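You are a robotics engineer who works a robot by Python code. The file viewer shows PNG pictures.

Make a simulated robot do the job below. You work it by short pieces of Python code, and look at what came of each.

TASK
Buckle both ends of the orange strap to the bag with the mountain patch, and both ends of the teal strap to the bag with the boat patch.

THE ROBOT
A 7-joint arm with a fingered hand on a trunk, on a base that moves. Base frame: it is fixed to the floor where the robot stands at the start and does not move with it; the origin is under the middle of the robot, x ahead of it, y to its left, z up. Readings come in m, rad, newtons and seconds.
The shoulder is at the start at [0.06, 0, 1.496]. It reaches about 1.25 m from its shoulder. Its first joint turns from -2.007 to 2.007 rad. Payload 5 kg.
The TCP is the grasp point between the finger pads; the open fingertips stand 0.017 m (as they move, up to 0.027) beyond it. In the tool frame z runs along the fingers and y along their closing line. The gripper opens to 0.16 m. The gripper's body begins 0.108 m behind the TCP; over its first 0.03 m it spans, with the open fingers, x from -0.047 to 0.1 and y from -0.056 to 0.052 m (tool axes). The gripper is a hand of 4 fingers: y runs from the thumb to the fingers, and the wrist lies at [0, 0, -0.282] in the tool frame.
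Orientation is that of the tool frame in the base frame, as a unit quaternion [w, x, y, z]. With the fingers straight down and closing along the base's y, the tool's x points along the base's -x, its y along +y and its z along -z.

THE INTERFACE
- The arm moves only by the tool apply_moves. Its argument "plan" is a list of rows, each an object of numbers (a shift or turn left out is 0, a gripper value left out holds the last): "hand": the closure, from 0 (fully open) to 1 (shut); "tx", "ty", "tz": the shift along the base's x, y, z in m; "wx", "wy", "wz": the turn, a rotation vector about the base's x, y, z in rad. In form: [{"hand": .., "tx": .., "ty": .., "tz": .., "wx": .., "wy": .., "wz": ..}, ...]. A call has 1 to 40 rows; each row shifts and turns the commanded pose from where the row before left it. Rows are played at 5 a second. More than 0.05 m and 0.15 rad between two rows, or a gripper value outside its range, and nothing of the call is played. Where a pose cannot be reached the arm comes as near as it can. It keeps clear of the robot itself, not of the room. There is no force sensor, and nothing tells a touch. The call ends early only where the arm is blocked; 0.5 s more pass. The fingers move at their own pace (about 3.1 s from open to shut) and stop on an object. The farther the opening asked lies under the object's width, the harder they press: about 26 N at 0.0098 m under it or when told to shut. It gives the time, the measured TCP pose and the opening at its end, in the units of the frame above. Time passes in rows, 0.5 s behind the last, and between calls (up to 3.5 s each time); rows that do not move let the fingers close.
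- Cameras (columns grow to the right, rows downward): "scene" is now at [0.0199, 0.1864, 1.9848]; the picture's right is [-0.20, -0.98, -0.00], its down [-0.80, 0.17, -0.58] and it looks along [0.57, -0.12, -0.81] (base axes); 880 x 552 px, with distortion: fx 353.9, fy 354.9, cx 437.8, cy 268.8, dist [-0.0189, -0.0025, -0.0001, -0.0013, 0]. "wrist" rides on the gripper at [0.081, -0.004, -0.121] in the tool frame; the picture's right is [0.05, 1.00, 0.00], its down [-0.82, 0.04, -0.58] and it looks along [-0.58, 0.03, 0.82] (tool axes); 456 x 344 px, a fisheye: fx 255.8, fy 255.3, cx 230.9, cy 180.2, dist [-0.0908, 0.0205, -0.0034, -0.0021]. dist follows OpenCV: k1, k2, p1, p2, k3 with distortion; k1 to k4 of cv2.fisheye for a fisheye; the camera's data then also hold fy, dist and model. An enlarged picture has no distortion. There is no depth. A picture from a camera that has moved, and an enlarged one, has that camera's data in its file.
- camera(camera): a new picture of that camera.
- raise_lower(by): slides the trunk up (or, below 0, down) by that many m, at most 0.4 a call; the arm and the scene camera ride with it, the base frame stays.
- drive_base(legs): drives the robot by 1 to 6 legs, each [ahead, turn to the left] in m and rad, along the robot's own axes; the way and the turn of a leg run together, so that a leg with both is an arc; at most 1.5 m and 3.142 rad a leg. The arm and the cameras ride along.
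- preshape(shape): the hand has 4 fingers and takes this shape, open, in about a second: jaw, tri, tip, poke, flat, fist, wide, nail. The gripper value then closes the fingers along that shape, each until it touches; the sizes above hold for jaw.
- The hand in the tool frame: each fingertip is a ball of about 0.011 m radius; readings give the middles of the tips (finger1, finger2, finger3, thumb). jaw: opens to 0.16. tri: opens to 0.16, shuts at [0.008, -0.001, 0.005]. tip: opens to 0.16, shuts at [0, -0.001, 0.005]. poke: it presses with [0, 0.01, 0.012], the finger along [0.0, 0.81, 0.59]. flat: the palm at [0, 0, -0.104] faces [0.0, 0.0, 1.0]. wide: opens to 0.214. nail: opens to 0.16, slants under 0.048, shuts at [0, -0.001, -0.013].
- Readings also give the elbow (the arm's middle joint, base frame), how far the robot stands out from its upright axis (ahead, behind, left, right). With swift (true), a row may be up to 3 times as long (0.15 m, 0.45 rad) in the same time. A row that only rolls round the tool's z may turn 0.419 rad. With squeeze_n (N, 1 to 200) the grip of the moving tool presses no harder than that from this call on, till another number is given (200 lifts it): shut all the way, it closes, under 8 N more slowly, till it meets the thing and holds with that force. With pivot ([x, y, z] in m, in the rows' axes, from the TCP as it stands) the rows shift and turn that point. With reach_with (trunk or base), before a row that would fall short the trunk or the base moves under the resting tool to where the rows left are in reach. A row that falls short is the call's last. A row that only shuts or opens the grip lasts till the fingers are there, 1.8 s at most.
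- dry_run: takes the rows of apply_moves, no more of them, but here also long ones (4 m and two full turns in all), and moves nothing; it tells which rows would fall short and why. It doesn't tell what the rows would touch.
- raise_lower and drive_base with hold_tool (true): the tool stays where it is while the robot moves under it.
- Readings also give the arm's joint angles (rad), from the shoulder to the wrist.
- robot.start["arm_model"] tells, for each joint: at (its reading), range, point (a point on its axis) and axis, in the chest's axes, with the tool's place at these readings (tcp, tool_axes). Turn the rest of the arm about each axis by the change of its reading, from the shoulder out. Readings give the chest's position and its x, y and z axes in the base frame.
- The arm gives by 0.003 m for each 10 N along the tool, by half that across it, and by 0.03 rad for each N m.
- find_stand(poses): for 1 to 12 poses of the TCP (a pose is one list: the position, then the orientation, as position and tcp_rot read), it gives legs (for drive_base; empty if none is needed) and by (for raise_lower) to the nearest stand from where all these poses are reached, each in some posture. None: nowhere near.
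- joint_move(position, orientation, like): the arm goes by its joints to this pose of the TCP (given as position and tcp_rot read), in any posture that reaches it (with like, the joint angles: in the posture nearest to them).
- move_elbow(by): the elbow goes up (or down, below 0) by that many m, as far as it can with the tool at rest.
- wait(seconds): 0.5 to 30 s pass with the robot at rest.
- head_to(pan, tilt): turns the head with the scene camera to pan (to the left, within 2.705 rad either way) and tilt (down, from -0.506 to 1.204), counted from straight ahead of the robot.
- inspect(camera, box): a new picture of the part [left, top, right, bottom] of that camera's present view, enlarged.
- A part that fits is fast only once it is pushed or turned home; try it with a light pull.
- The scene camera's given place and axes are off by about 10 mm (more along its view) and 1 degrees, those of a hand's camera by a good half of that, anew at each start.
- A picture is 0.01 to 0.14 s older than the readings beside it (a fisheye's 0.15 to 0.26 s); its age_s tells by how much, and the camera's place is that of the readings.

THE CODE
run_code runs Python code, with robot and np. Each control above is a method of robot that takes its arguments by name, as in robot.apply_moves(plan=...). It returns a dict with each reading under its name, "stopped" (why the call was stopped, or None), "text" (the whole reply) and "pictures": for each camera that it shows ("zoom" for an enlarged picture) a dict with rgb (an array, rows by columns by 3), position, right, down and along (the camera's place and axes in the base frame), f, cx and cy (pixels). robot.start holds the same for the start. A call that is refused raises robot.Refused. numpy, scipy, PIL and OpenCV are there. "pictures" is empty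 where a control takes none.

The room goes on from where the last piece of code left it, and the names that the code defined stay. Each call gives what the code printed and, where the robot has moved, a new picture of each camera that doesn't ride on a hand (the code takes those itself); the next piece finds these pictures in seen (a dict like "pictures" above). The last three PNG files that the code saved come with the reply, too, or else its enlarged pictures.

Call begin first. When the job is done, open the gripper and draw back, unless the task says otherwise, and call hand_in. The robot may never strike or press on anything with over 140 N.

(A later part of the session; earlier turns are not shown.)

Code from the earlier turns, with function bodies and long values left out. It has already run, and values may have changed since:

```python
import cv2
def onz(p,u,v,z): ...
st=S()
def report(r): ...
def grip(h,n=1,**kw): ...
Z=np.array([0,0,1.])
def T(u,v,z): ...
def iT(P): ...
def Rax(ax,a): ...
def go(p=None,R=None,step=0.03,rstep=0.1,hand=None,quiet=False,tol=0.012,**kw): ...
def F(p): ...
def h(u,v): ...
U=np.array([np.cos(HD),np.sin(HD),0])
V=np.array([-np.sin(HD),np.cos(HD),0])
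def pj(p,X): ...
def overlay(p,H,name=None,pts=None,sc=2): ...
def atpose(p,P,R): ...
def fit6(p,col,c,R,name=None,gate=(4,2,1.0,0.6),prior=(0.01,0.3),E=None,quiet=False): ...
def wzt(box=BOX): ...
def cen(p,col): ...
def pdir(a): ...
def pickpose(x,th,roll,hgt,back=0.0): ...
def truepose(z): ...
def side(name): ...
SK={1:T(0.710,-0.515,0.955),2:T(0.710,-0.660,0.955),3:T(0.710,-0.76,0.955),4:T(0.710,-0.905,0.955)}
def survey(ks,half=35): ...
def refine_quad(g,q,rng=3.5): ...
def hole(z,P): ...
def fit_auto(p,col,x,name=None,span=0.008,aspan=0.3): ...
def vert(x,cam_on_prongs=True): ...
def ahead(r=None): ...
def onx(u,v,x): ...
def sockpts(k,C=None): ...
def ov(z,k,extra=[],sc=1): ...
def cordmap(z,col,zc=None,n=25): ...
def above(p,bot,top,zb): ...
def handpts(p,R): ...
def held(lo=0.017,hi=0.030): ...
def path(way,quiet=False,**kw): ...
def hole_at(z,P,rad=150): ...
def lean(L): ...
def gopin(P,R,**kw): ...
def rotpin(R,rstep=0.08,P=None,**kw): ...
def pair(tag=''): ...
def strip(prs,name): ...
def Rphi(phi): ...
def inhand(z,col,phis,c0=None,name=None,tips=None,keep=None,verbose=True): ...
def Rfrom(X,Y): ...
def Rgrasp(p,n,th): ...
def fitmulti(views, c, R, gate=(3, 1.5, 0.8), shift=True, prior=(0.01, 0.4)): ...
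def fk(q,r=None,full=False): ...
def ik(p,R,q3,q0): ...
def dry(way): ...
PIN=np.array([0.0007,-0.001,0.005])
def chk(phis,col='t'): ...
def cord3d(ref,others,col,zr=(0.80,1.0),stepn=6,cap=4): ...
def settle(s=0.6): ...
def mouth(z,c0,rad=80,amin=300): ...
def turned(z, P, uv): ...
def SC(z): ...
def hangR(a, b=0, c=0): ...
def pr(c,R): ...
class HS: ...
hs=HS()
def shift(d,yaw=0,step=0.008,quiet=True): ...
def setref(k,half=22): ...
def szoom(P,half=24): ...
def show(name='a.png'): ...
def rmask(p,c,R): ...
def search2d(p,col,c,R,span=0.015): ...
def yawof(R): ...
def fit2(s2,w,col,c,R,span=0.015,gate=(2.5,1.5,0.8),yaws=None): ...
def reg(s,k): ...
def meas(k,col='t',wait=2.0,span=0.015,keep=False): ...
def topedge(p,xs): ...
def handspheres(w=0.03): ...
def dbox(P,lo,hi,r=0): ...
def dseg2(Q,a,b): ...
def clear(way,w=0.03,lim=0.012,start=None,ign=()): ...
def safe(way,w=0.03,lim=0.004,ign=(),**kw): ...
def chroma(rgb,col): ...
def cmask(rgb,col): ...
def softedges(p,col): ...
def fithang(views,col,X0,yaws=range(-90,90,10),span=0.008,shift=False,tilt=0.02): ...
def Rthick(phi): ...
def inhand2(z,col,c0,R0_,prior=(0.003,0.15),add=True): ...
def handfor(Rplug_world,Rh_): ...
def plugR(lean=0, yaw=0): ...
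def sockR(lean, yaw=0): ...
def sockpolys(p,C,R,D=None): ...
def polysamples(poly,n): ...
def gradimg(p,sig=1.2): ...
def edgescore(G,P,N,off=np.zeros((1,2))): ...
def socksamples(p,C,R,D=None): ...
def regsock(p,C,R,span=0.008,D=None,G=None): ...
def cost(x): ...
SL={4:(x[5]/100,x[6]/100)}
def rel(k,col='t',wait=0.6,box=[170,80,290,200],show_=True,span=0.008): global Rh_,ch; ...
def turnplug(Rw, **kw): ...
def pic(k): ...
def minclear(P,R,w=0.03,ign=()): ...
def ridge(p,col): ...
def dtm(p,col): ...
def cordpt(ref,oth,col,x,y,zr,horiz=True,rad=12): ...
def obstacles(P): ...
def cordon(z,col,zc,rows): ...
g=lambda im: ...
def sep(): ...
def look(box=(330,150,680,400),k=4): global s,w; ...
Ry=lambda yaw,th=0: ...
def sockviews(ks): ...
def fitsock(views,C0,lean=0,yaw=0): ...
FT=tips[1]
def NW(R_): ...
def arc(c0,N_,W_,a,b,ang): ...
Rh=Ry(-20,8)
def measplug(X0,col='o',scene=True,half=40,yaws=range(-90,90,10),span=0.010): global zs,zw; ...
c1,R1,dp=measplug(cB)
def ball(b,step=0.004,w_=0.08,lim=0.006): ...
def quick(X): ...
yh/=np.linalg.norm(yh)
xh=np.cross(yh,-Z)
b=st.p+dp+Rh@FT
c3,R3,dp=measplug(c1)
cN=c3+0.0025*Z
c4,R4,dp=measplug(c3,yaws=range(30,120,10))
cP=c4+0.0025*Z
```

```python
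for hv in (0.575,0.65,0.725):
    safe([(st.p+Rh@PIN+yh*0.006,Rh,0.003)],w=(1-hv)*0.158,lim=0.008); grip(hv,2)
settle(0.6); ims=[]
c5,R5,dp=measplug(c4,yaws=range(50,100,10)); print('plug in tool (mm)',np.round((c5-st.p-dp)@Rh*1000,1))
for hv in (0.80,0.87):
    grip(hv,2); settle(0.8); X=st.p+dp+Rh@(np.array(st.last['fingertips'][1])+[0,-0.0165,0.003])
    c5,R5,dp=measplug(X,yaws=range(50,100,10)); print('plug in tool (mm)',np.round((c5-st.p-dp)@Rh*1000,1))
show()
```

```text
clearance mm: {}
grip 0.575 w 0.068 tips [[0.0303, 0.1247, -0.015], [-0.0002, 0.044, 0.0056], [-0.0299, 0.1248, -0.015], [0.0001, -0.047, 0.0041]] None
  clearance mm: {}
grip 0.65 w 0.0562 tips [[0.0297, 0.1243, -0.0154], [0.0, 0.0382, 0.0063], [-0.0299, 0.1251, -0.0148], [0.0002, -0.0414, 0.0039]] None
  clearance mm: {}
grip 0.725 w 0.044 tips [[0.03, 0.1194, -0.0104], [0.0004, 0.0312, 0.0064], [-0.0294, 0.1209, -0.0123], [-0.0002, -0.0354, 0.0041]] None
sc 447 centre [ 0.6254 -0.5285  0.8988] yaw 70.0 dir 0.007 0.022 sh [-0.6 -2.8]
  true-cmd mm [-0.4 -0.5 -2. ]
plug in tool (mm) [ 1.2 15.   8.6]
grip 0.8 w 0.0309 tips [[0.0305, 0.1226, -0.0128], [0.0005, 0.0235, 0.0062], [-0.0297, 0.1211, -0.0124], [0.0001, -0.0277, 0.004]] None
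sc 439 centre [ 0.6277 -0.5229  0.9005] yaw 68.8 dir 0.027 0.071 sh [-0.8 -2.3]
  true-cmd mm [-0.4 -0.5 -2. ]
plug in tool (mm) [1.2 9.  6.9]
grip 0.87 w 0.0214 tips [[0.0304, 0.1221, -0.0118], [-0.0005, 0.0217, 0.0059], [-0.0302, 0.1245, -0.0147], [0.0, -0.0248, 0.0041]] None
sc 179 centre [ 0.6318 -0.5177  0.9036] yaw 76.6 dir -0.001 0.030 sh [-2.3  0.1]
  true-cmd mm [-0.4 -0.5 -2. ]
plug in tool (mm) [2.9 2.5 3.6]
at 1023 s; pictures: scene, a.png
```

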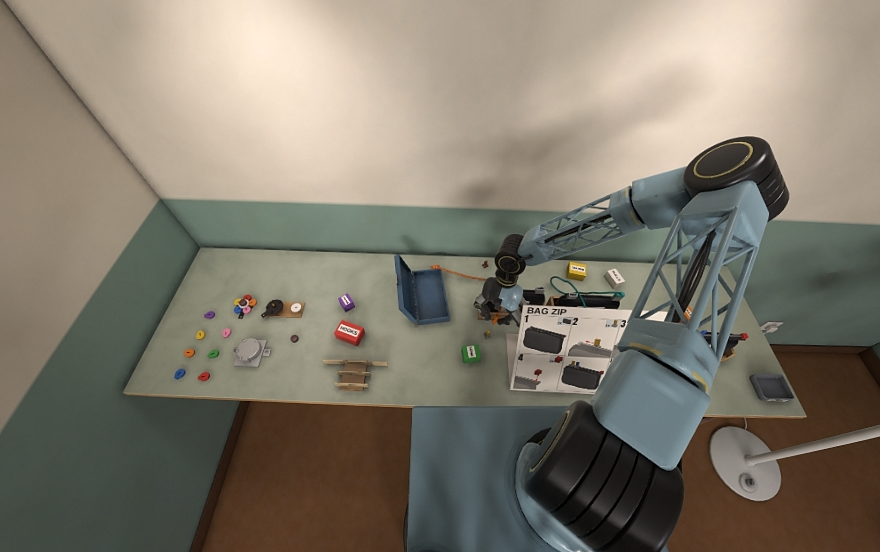

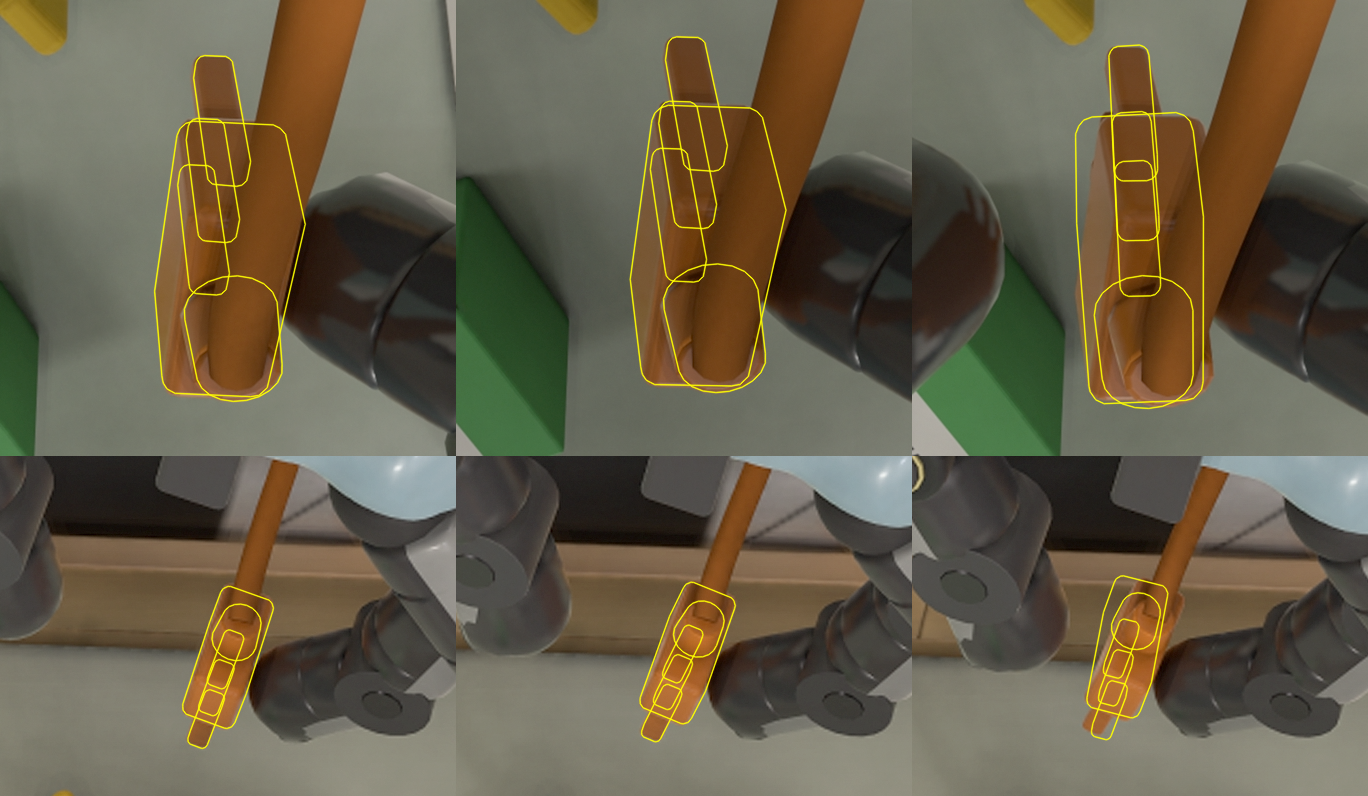

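```python
grip(0.92,2,squeeze_n=10); grip(1.0,5,squeeze_n=10); settle(0.6); held(0.004,0.014); ims=[]
z=wzt([170,80,290,200])
ch,Rh_=inhand2(z,'o',PIN+np.array([0.0005,0,0.002]),Rthick(8))
zs=szoom(st.p+st.R@PIN,22); ims.append(cv2.resize(zs['rgb'][48:504,212:668],(456,456))); show()
```

```text
grip 0.92 w 0.0117 tips [[0.0305, 0.1121, -0.0045], [-0.0003, 0.015, 0.0069], [-0.0303, 0.1112, -0.0044], [0.0, -0.0184, 0.0041]] None
grip 1.0 w 0.0116 tips [[0.0298, 0.0948, 0.0032], [0.0002, 0.0138, 0.0049], [-0.0301, 0.1028, 0.0009], [-0.0005, -0.0169, 0.003]] None
  in hand sc 188 centre [ 1.3 -1.5  4.5] phi 8.9 pinch in plug [ 0.3 -0.6  0.5] X.y -0.108 Y.y 0.032 w 0.0116 t 1027.2
at 1027 s; pictures: scene, a.png
```

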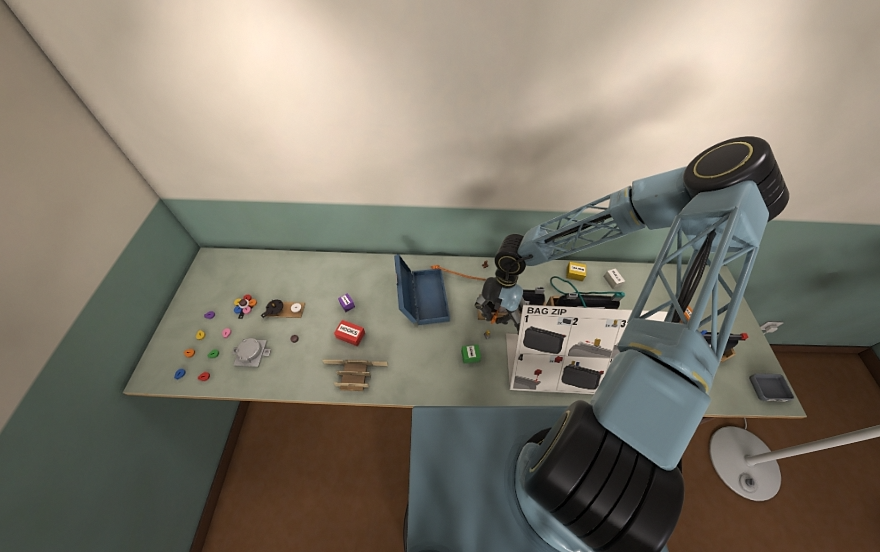

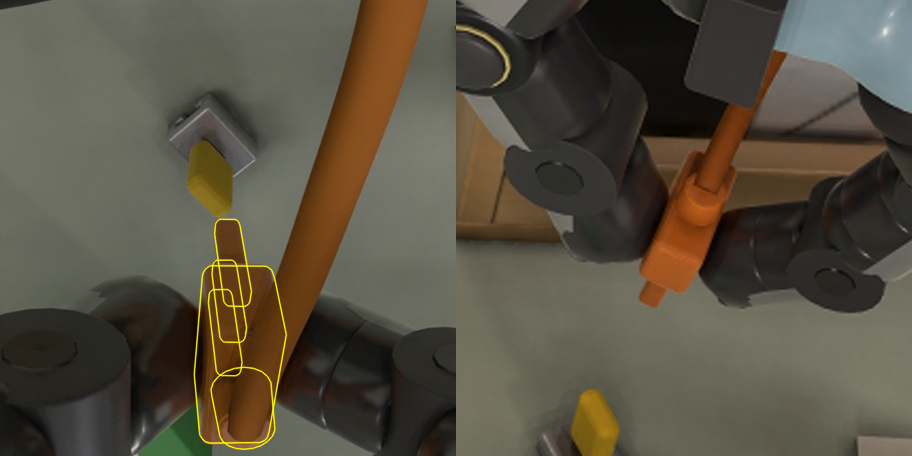

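```python
P0=st.p+st.R@PIN
Ri=handfor(plugR(-0.02),Rh_); print('hand z',iT(Ri[:,2]),'y',iT(Ri[:,1]))
way=[(P0+T(0.003,0.008,0.04),Rh,0.008),(T(0.665,-0.51,1.005),Rh,0.008),(T(0.705,-0.53,1.02),Ry(0,8),0.01),(T(0.712,-0.57,1.02),Ry(45,8),0.01),(T(0.714,-0.62,1.02),Ri,0.01)]
r=dry([(P-R@PIN,R) for P,R,_ in way]); assert 'every row' in r['text']
safe(way,w=0.01,lim=0.007); settle(0.6); held(0.004,0.014); report(st.last); ims=[]
ch,Rh_=inhand2(wzt([170,80,290,200]),'o',ch,Rh_); show(); look(box=(420,220,600,345),k=7)
```

```text
hand z [ 0.0923 -0.1521 -0.9841] y [0.9956 0.0315 0.0885]
6 every row is in reach
fingertips at the last pose, as now bent (base frame): [[0.919, -0.397, 1.023], [0.847, -0.446, 1.02], [0.934, -0.454, 1.032], [0.818, -0.454, 1.019]]
  clearance mm: {'card': (7, 'idle3')}
t 1037.0 pos [ 0.8353 -0.4493  1.0229] err mm [ 1.8 -1.9 -2.2] rot err [-0.002  0.002  0.001] w 0.0116 q [ 0.88  1.15  0.97  2.08  1.51 -0.96 -2.  ] 
  in hand sc 117 centre [ 2.7 -1.4  2.8] phi 6.6 pinch in plug [ 1.9 -2.2  0.6] X.y -0.089 Y.y 0.038 w 0.0116 t 1037.0
sep 0.0308 tcp [ 0.7145 -0.6199  1.0251]
at 1037 s; pictures: scene, a.png, s.png, w.png
```

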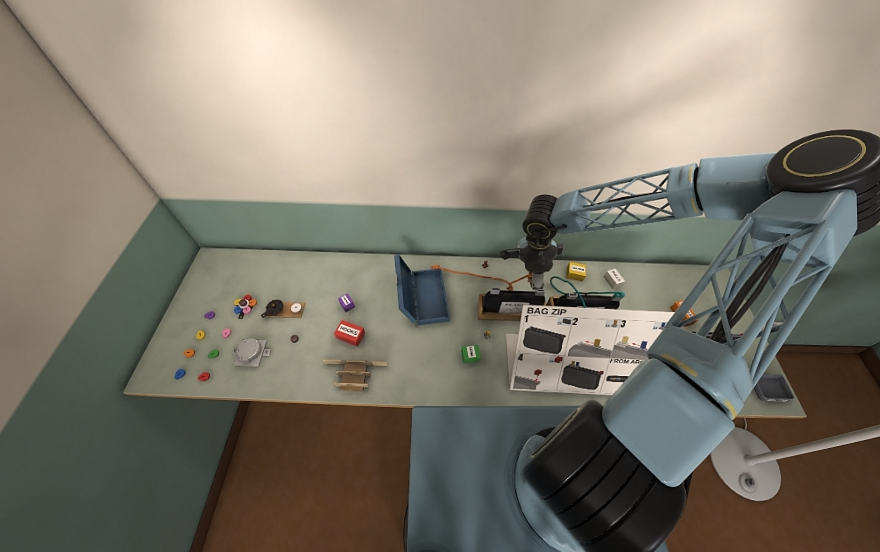

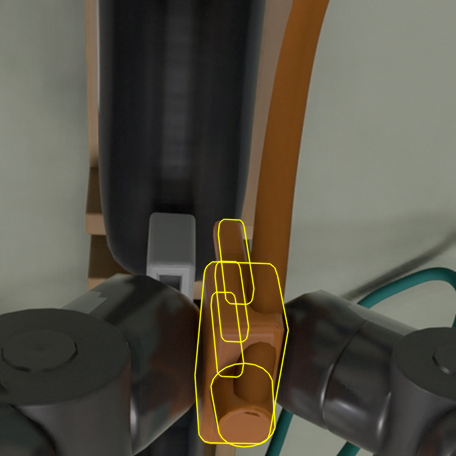

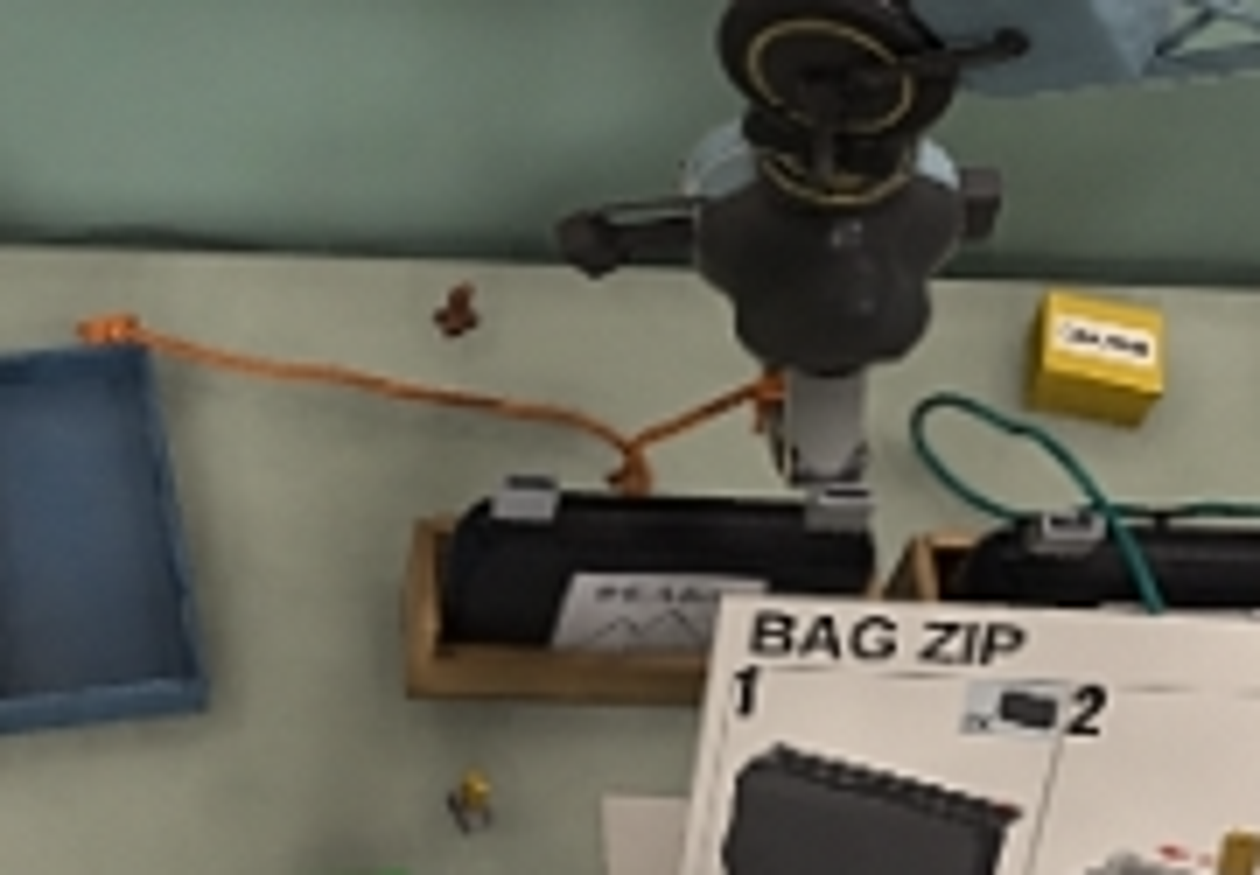

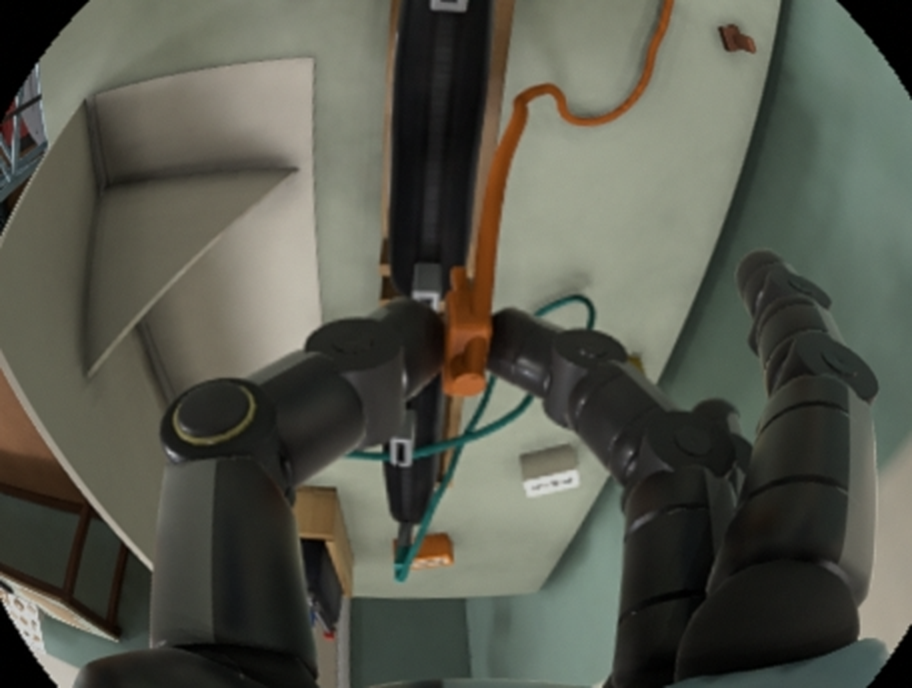

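```python
ims=[]
ch,Rh_=inhand2(z,'o',PIN+np.array([0.0005,0,0.002]),Rthick(8),add=False); ch0,Rh0=ch.copy(),Rh_.copy()
inhand2.__defaults__=((0.0006,0.03),True)
Ri=handfor(plugR(-0.02),Rh_); tipT=ch+0.0262*Rh_[:,0]; Rs=sockR(*SL[2])
zz=wzt([170,80,290,200]); dp=truepose(zz)[0]-st.p; print(iT(dp))
p=SK[2]+0.010*Z-Ri@tipT-dp
safe([(p+Ri@PIN+0.02*Z,Ri,0.008),(p+Ri@PIN,Ri,0.005)],w=0.01,lim=0.007)
t,Rs=rel(2,'o',show_=2); t,Rs=rel(2,'o',wait=0); show()
```

```text
in hand sc 188 centre [ 1.3 -1.5  4.5] phi 8.9 pinch in plug [ 0.3 -0.6  0.5] X.y -0.108 Y.y 0.032 w 0.0116 t 1037.0
[-0.0002 -0.0008 -0.0023]
  clearance mm: {}
  in hand sc 111 centre [ 1.6 -1.5  4.7] phi 10.3 pinch in plug [ 0.1 -1.   0.6] X.y -0.107 Y.y 0.035 w 0.0116 t 1040.1
tip-mouth (socket axes) both [ 8.8  1.8 10.6] wrist only [8.1 2.9 9.4] sc 209 tilt u 0.040 v -0.034 yaw 0.037 reg [-7.8  0.9] [0.6 3.5] 0.6 0.59
  in hand sc 110 centre [ 1.7 -1.6  4.7] phi 10.7 pinch in plug [ 0.  -1.   0.6] X.y -0.106 Y.y 0.034 w 0.0116 t 1040.1
tip-mouth (socket axes) both [ 8.8  1.8 10.6] wrist only [8.1 3.1 9.4] sc 210 tilt u 0.040 v -0.034 yaw 0.040 reg [-7.8  0.9] [0.6 3.5] 0.6 0.59
at 1040 s; pictures: scene, a.png
```

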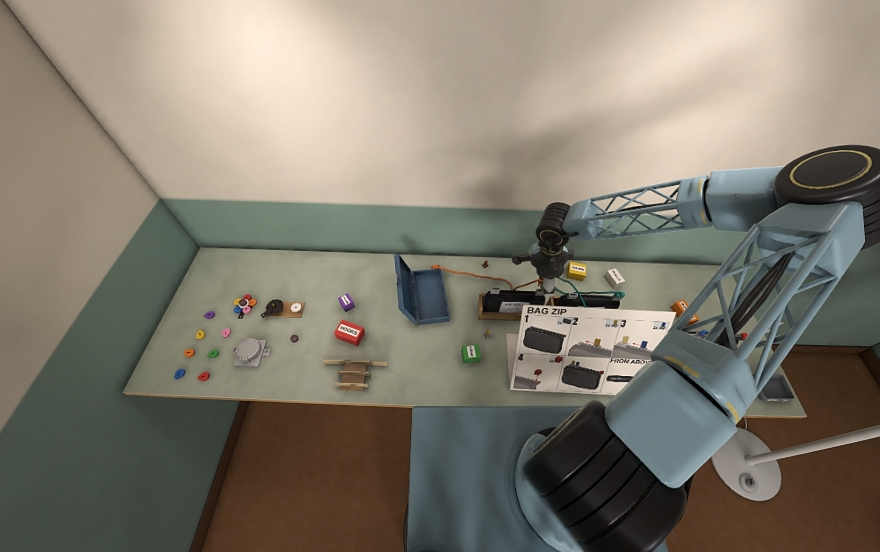

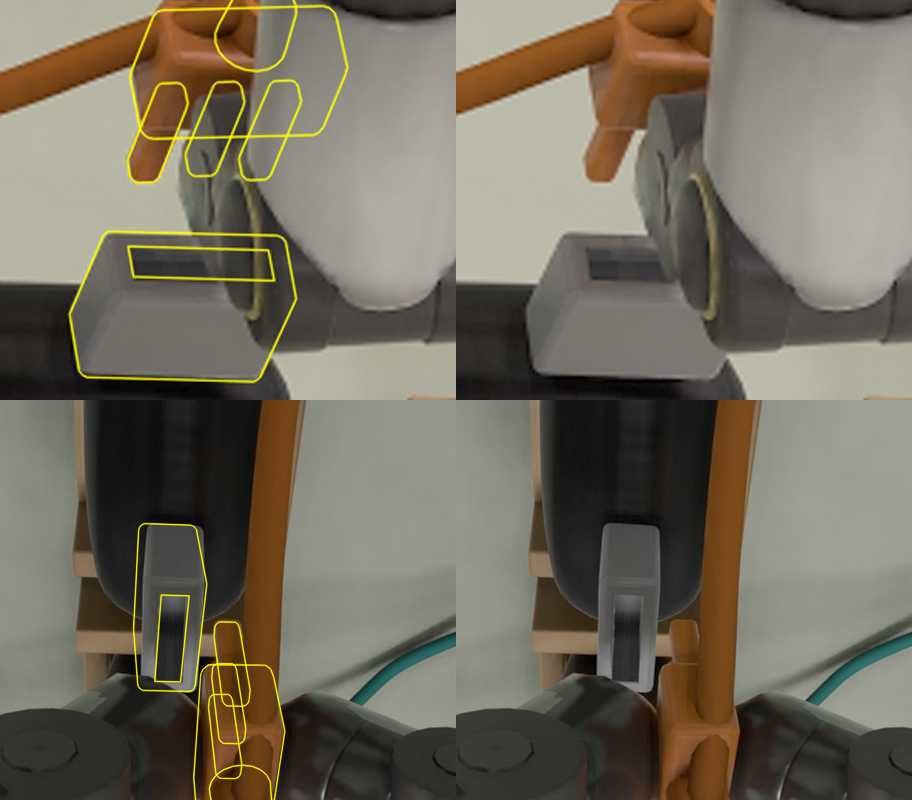

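```python
def refit(k,z,s,span=0.010):
    # follow the socket: sideways place from the wrist view, lean and yaw from both views
    p=F(z); Gs=[gradimg(p),gradimg(s)]
    for it in range(2):
        q,o,_=regsock(p,SK[k],sockR(*SL[k]),span=span,G=Gs[0]); x=pj(q,SK[k][None])[0]
        C=onz(p,x[0],x[1],SK[k][2]); SK[k]=SK[k]+U*((C-SK[k])@U)
        vs=[regsock(v,SK[k],sockR(*SL[k]),span=span,G=G)[0] for v,G in zip((p,s),Gs)]
        def sc(l,y):
            g=np.arange(-5,5.1,0.5); off=np.array([(a,b) for a in g for b in g])
            return sum(edgescore(G,*socksamples(q,SK[k],sockR(l,y)),off).max() for q,G in zip(vs,Gs))
        l,y=SL[k]; ls=l+np.arange(-0.1,0.101,0.01)/(1+it); l=ls[np.argmax([sc(a,y) for a in ls])]
        ys=y+np.arange(-0.05,0.051,0.01)/(1+it); y=ys[np.argmax([sc(l,a) for a in ys])]; SL[k]=(l,y)
    print('socket',k,iT(SK[k]),'lean %.3f yaw %.3f'%SL[k])
refit(2,hs.z,hs.s); ims=[]
t,Rs=rel(2,'o',wait=0,show_=2)
Ri=handfor(plugR(-SL[2][0],SL[2][1]),Rh_)
p,R_=turnplug(plugR(-SL[2][0],SL[2][1])); p=p-Rs@(t-[0,0,0.005])
go(p,R_,step=0.003,rstep=0.02,quiet=True); t,Rs=rel(2,'o',show_=2); show()
```

```text
socket 2 [ 0.7061 -0.6586  0.9563] lean -0.030 yaw -0.005
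  in hand sc 111 centre [ 1.7 -1.5  4.8] phi 11.0 pinch in plug [-0.  -1.   0.6] X.y -0.106 Y.y 0.036 w 0.0116 t 1040.1
tip-mouth (socket axes) both [9.8 1.9 9.8] wrist only [9.8 2.7 8.2] sc 199 tilt u -0.040 v -0.022 yaw 0.016 reg [-0.1  1.1] [-0.3 -2.7] 0.81 0.67
  in hand sc 134 centre [ 1.6 -1.5  4.2] phi 8.5 pinch in plug [ 0.6 -1.   0.6] X.y -0.105 Y.y 0.030 w 0.0116 t 1042.0
tip-mouth (socket axes) both [-0.4  0.6  5.1] wrist only [-0.4 -0.1  4.2] sc 229 tilt u 0.014 v -0.049 yaw 0.005 reg [-1.2  2.8] [-0.3 -2.5] 0.4 0.5
at 1042 s; pictures: scene, a.png
```

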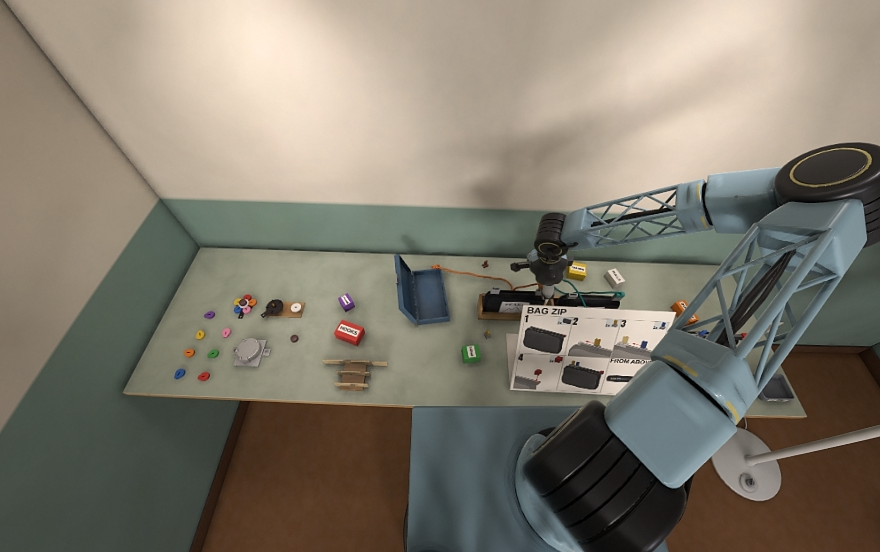

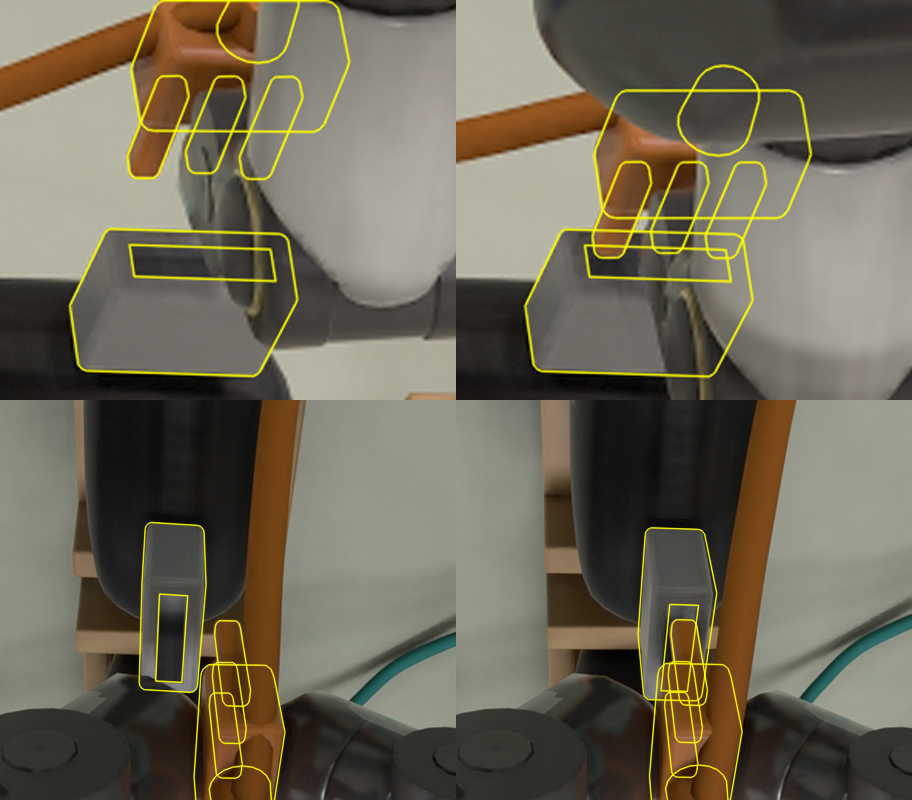

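```python
ims=[]
p,R_=turnplug(plugR(-SL[2][0],SL[2][1])); p=p-Rs@(t-[0,0.0,0.0028])
go(p,R_,step=0.002,rstep=0.02,quiet=True); t,Rs=rel(2,'o',show_=2,span=0.005); t,Rs=rel(2,'o',wait=0,span=0.005); show()
```

```text
in hand sc 130 centre [ 1.6 -1.5  4.1] phi 8.7 pinch in plug [ 0.7 -1.   0.6] X.y -0.101 Y.y 0.032 w 0.0116 t 1043.6
tip-mouth (socket axes) both [ 0.4 -0.7  3.2] wrist only [ 0.4 -1.1  2.6] sc 233 tilt u 0.014 v 0.001 yaw 0.002 reg [-1.6  1.9] [-0.3 -2.5] 0.39 0.6
  in hand sc 130 centre [ 1.6 -1.5  4. ] phi 8.6 pinch in plug [ 0.8 -1.   0.6] X.y -0.101 Y.y 0.032 w 0.0116 t 1043.6
tip-mouth (socket axes) both [ 0.4 -0.8  3.4] wrist only [ 0.4 -1.2  2.7] sc 228 tilt u 0.015 v -0.002 yaw 0.006 reg [-1.6  1.7] [-0.3 -2.5] 0.39 0.6
at 1044 s; pictures: scene, a.png
```

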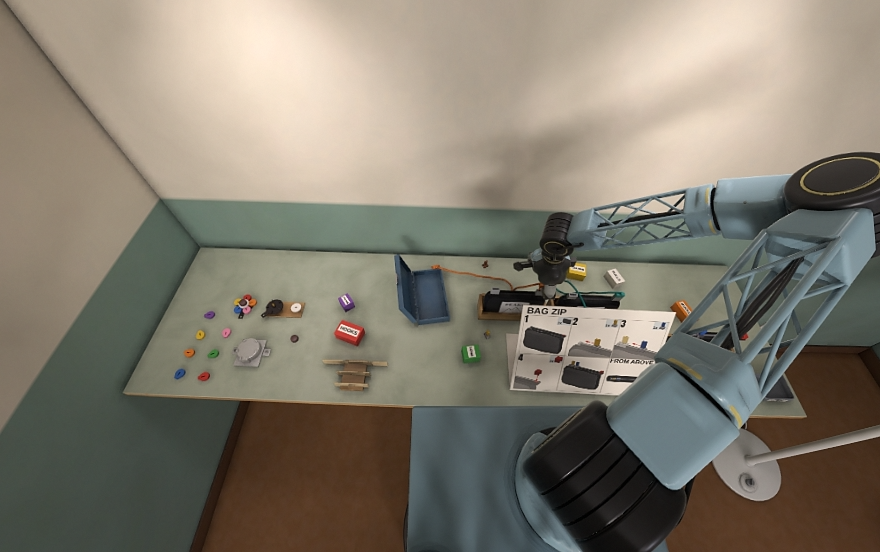

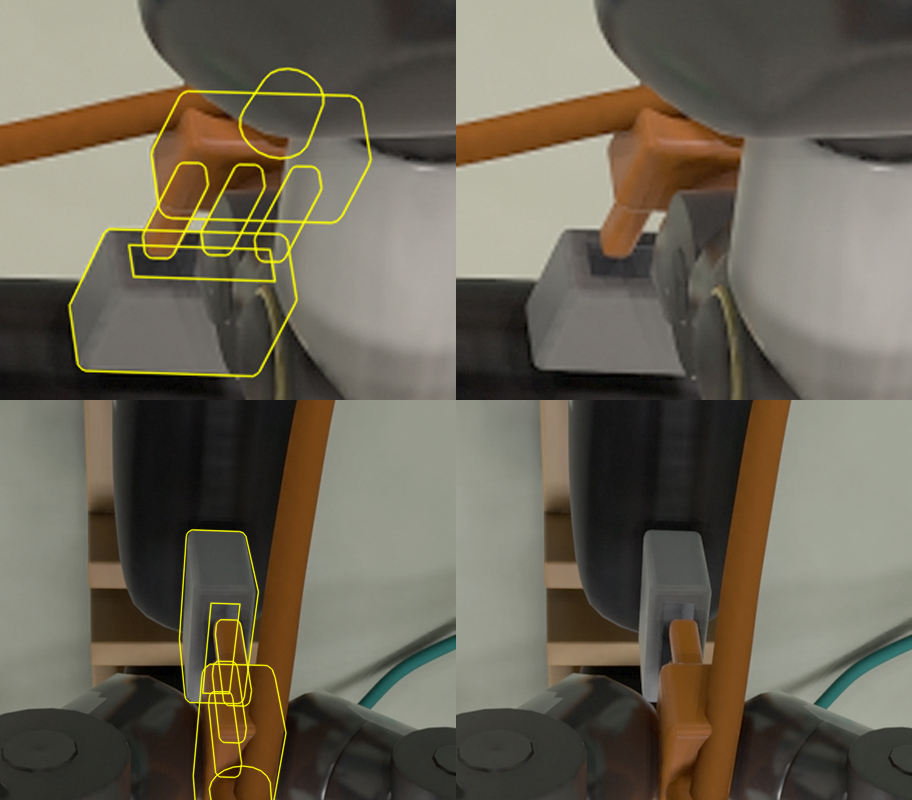

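```python
zc=wzt([200,110,260,170]); q,o,sc_=regsock(F(zc),SK[2],sockR(*SL[2]),span=0.005); print(o,sc_)
g_=lambda im: np.clip(255*(im/255.)**0.6,0,255).astype(np.uint8)
ims=[cv2.resize(g_(zc['rgb']),(800,800),interpolation=cv2.INTER_CUBIC),cv2.resize(overlay(zc,list(sockpolys(q,SK[2],sockR(*SL[2])))),(800,800))]; show()
old=(SK[2].copy(),SL[2]); refit(2,zc,hs.s,span=0.004)
```

```text
[-1.8684  1.8598] 0.3881989633878126
socket 2 [ 0.7045 -0.6586  0.9563] lean -0.060 yaw 0.015
at 1044 s; pictures: a.png
```

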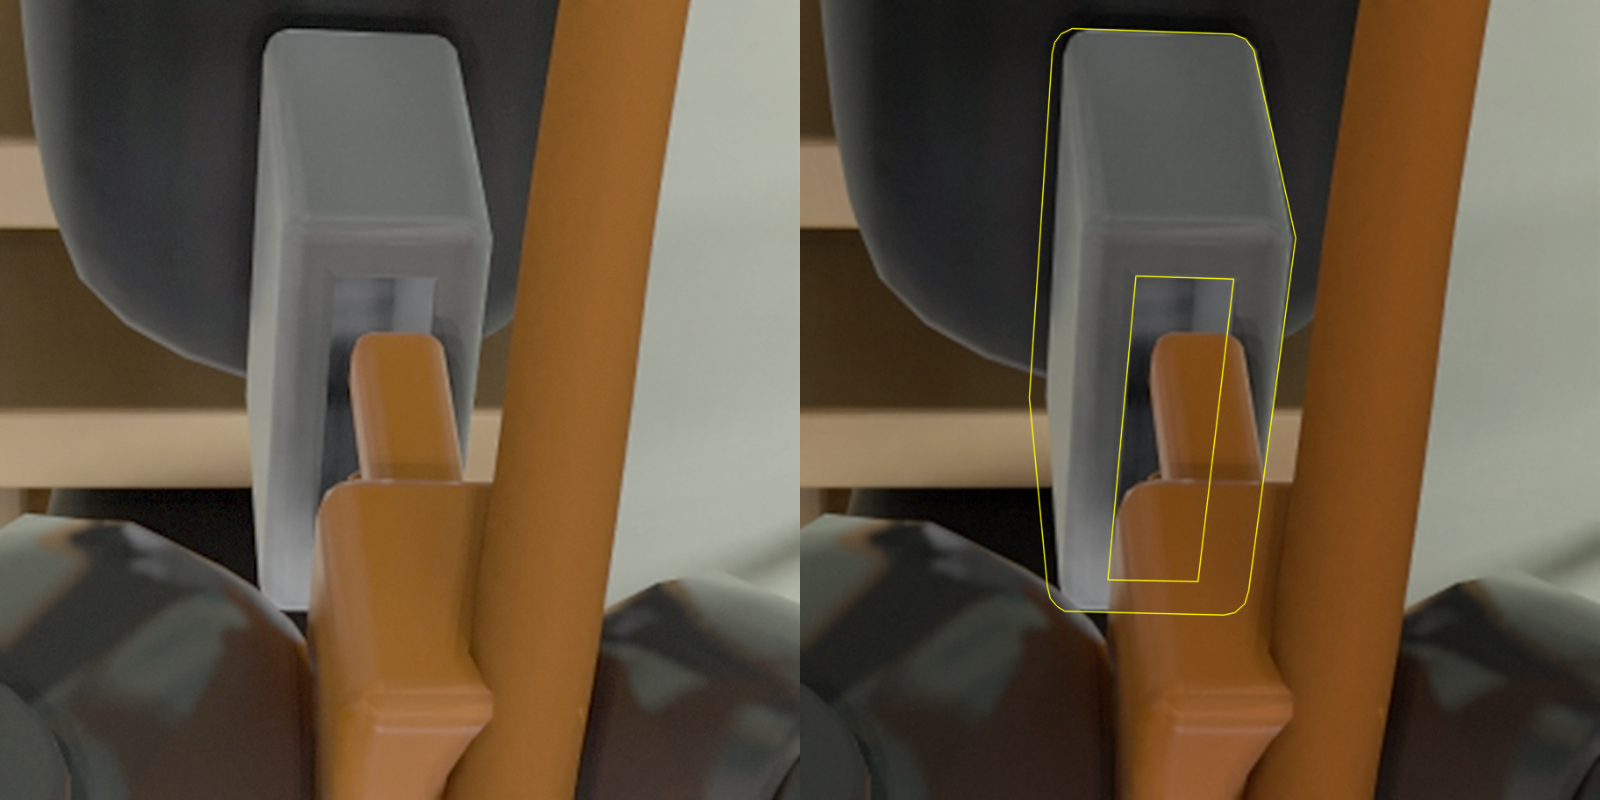

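```python
ims=[]
t,Rs=rel(2,'o',wait=0,span=0.005,show_=False)
p,R_=turnplug(plugR(-SL[2][0],SL[2][1])); p=p-Rs@(t-[0,0.0,0.0022])
go(p,R_,step=0.002,rstep=0.02,quiet=True); t,Rs=rel(2,'o',show_=2,span=0.005)
zc=wzt([200,110,260,170]); refit(2,zc,hs.s,span=0.004); t,Rs=rel(2,'o',wait=0,span=0.005); ims.append(cv2.resize(g_(zc['rgb']),(800,800),interpolation=cv2.INTER_CUBIC)); show()
```

```text
in hand sc 130 centre [ 1.6 -1.5  4. ] phi 8.6 pinch in plug [ 0.8 -1.   0.6] X.y -0.101 Y.y 0.032 w 0.0116 t 1043.6
tip-mouth (socket axes) both [ 0.8 -0.8  3.3] wrist only [ 0.9 -1.2  2.5] sc 226 tilt u -0.021 v -0.004 yaw -0.026 reg [-0.3  1.8] [-0.5 -3.6] 0.51 0.57
  in hand sc 140 centre [ 1.7 -1.5  4.1] phi 8.1 pinch in plug [ 0.7 -1.1  0.6] X.y -0.102 Y.y 0.031 w 0.0116 t 1045.0
tip-mouth (socket axes) both [-0.4  0.2  2.4] wrist only [-0.2 -0.5  1.5] sc 245 tilt u 0.004 v -0.016 yaw -0.012 reg [-1.  2.] [-0.4 -3.5] 0.45 0.52
socket 2 [ 0.7038 -0.6586  0.9563] lean -0.060 yaw 0.015
  in hand sc 141 centre [ 1.7 -1.5  4. ] phi 8.0 pinch in plug [ 0.8 -1.1  0.6] X.y -0.101 Y.y 0.031 w 0.0116 t 1045.0
tip-mouth (socket axes) both [-0.3  0.1  2.4] wrist only [-0.1 -0.6  1.5] sc 245 tilt u 0.001 v -0.017 yaw -0.012 reg [-0.3  2. ] [-0.6 -4.1] 0.45 0.51
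at 1045 s; pictures: scene, a.png
```

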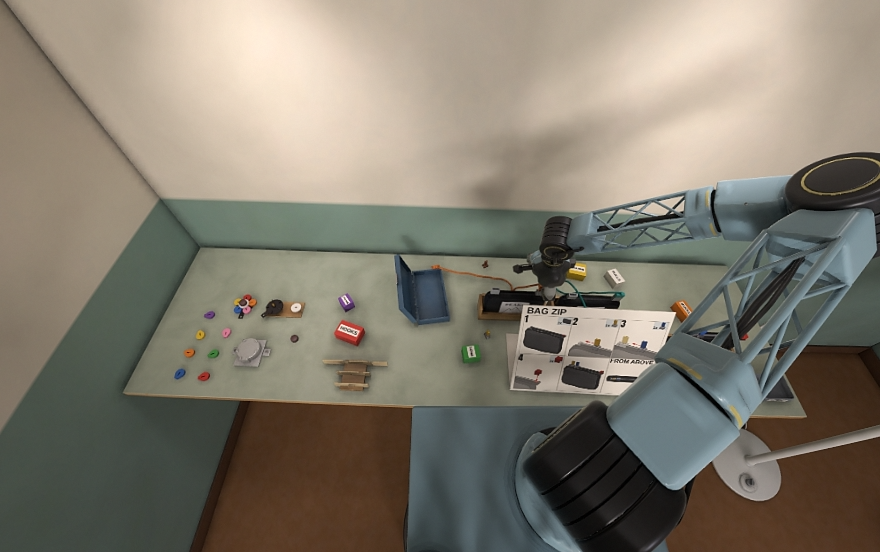

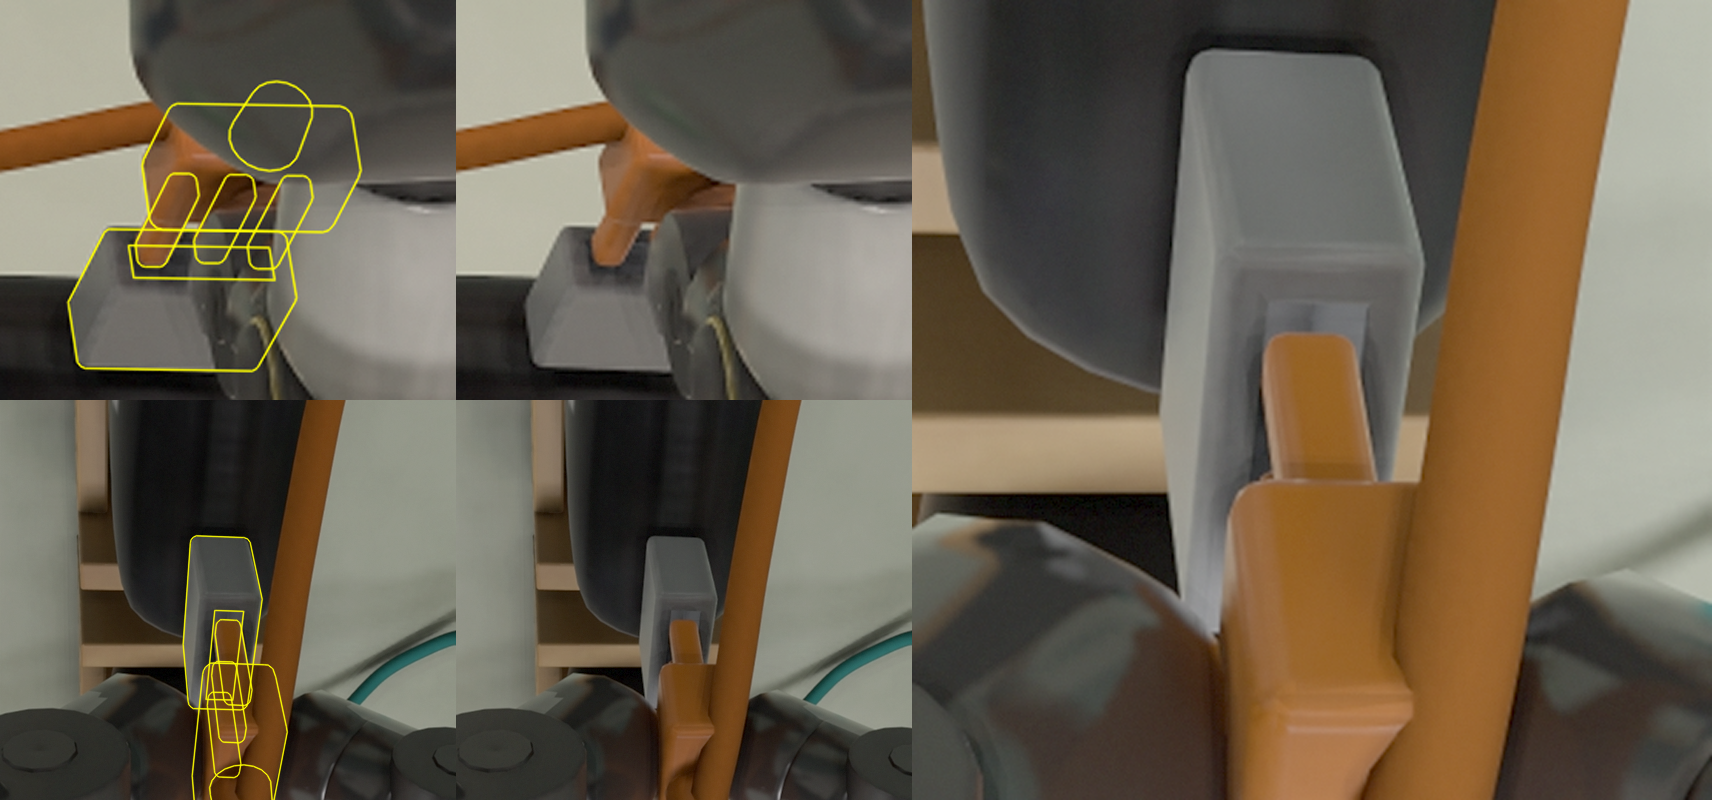

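```python
ims=[]; e0=np.array(st.last['position'])-st.p; ax=-Rs[:,2]; pstart=st.p.copy()
go(st.p+Rs@np.array([0.0002,0,-0.004]),step=0.001,quiet=True); pic(2)
t,Rs=rel(2,'o',wait=0,span=0.004,show_=False)
go(st.p+ax*0.003,step=0.001,quiet=True); pic(2)
t,Rs=rel(2,'o',wait=0,span=0.004,show_=False); show()
```

```text
give mm [-1.5  0.2  1. ] z 0.9862 w 0.0116
  in hand sc 149 centre [ 1.6 -1.5  4. ] phi 6.4 pinch in plug [ 0.9 -1.   0.6] X.y -0.098 Y.y 0.028 w 0.0116 t 1046.6
tip-mouth (socket axes) both [-0.2 -0.6 -1.9] wrist only [ 0.2 -1.3 -2.8] sc 236 tilt u -0.002 v -0.039 yaw -0.026 reg [1.1 0.9] [-0.7 -4. ] 0.39 0.45
   give mm [-0.4  1.2  0.7] z 0.983 w 0.0116
  in hand sc 142 centre [ 1.6 -1.4  3.7] phi 8.0 pinch in plug [ 1.2 -1.1  0.6] X.y -0.099 Y.y 0.026 w 0.0116 t 1048.2
tip-mouth (socket axes) both [ 0.1 -0.6 -4.5] wrist only [ 0.4 -0.9 -5.2] sc 226 tilt u -0.002 v -0.026 yaw -0.018 reg [-0.   1.3] [-0.6 -4.1] 0.38 0.41
at 1048 s; pictures: scene, a.png
```

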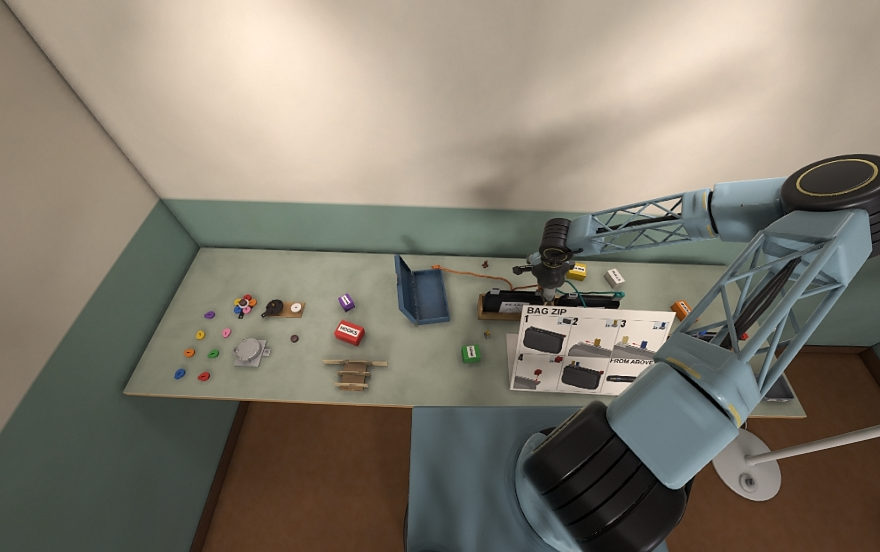

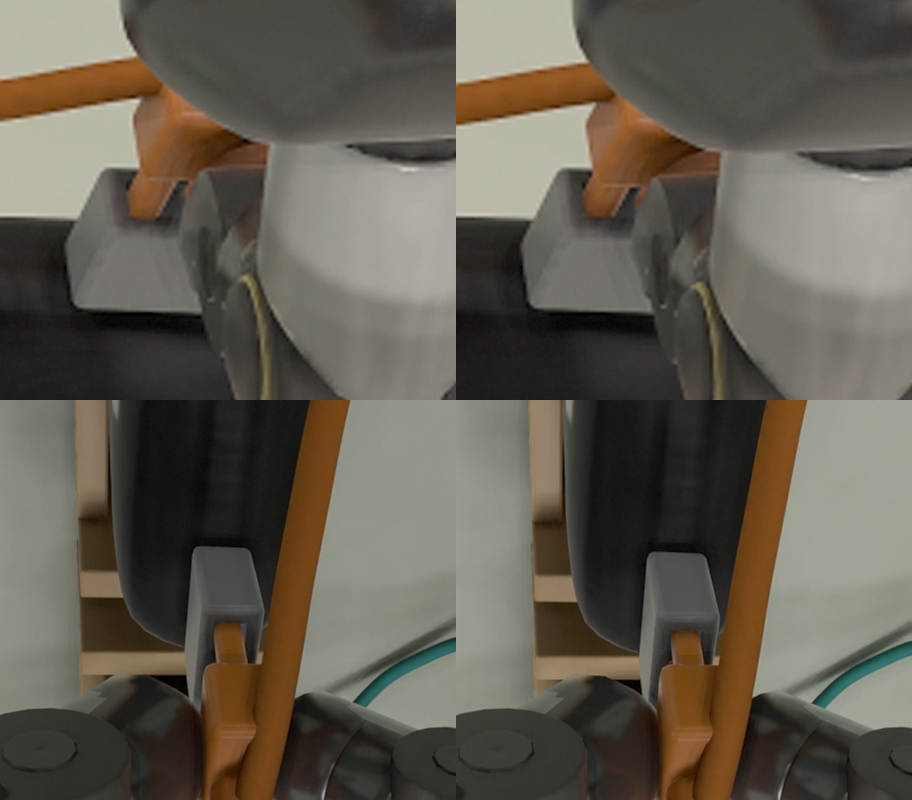

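```python
ims=[]; grip(1.0,2,squeeze_n=22); held(0.003,0.014)
go(st.p+ax*0.004,step=0.001,quiet=True); pic(2)
grip(1.0,2,squeeze_n=200); held(0.003,0.014)
for d in (0.004,0.004):
    go(st.p+ax*d,step=0.001,quiet=True,tol=0.03); pic(2); held(0.003,0.014); print('total',(st.p-pstart)@ax)
show()
```

```text
grip 1.0 w 0.0108 tips [[0.03, 0.0962, 0.0045], [0.0002, 0.0138, 0.0049], [-0.03, 0.0965, 0.0043], [0.0003, -0.0149, 0.0028]] None
   give mm [-0.2 -0.6  1.6] z 0.9799 w 0.0108
grip 1.0 w 0.0108 tips [[0.0299, 0.0935, 0.0055], [0.0002, 0.0138, 0.0049], [-0.0303, 0.0942, 0.0052], [0.0003, -0.0149, 0.0028]] None
   give mm [-0.  -1.5  1.4] z 0.9757 w 0.0108
total 0.015000000000000019
   give mm [-1.7 -0.9  4.6] z 0.9748 w 0.011
total 0.01900000000000005
at 1054 s; pictures: scene, a.png
```

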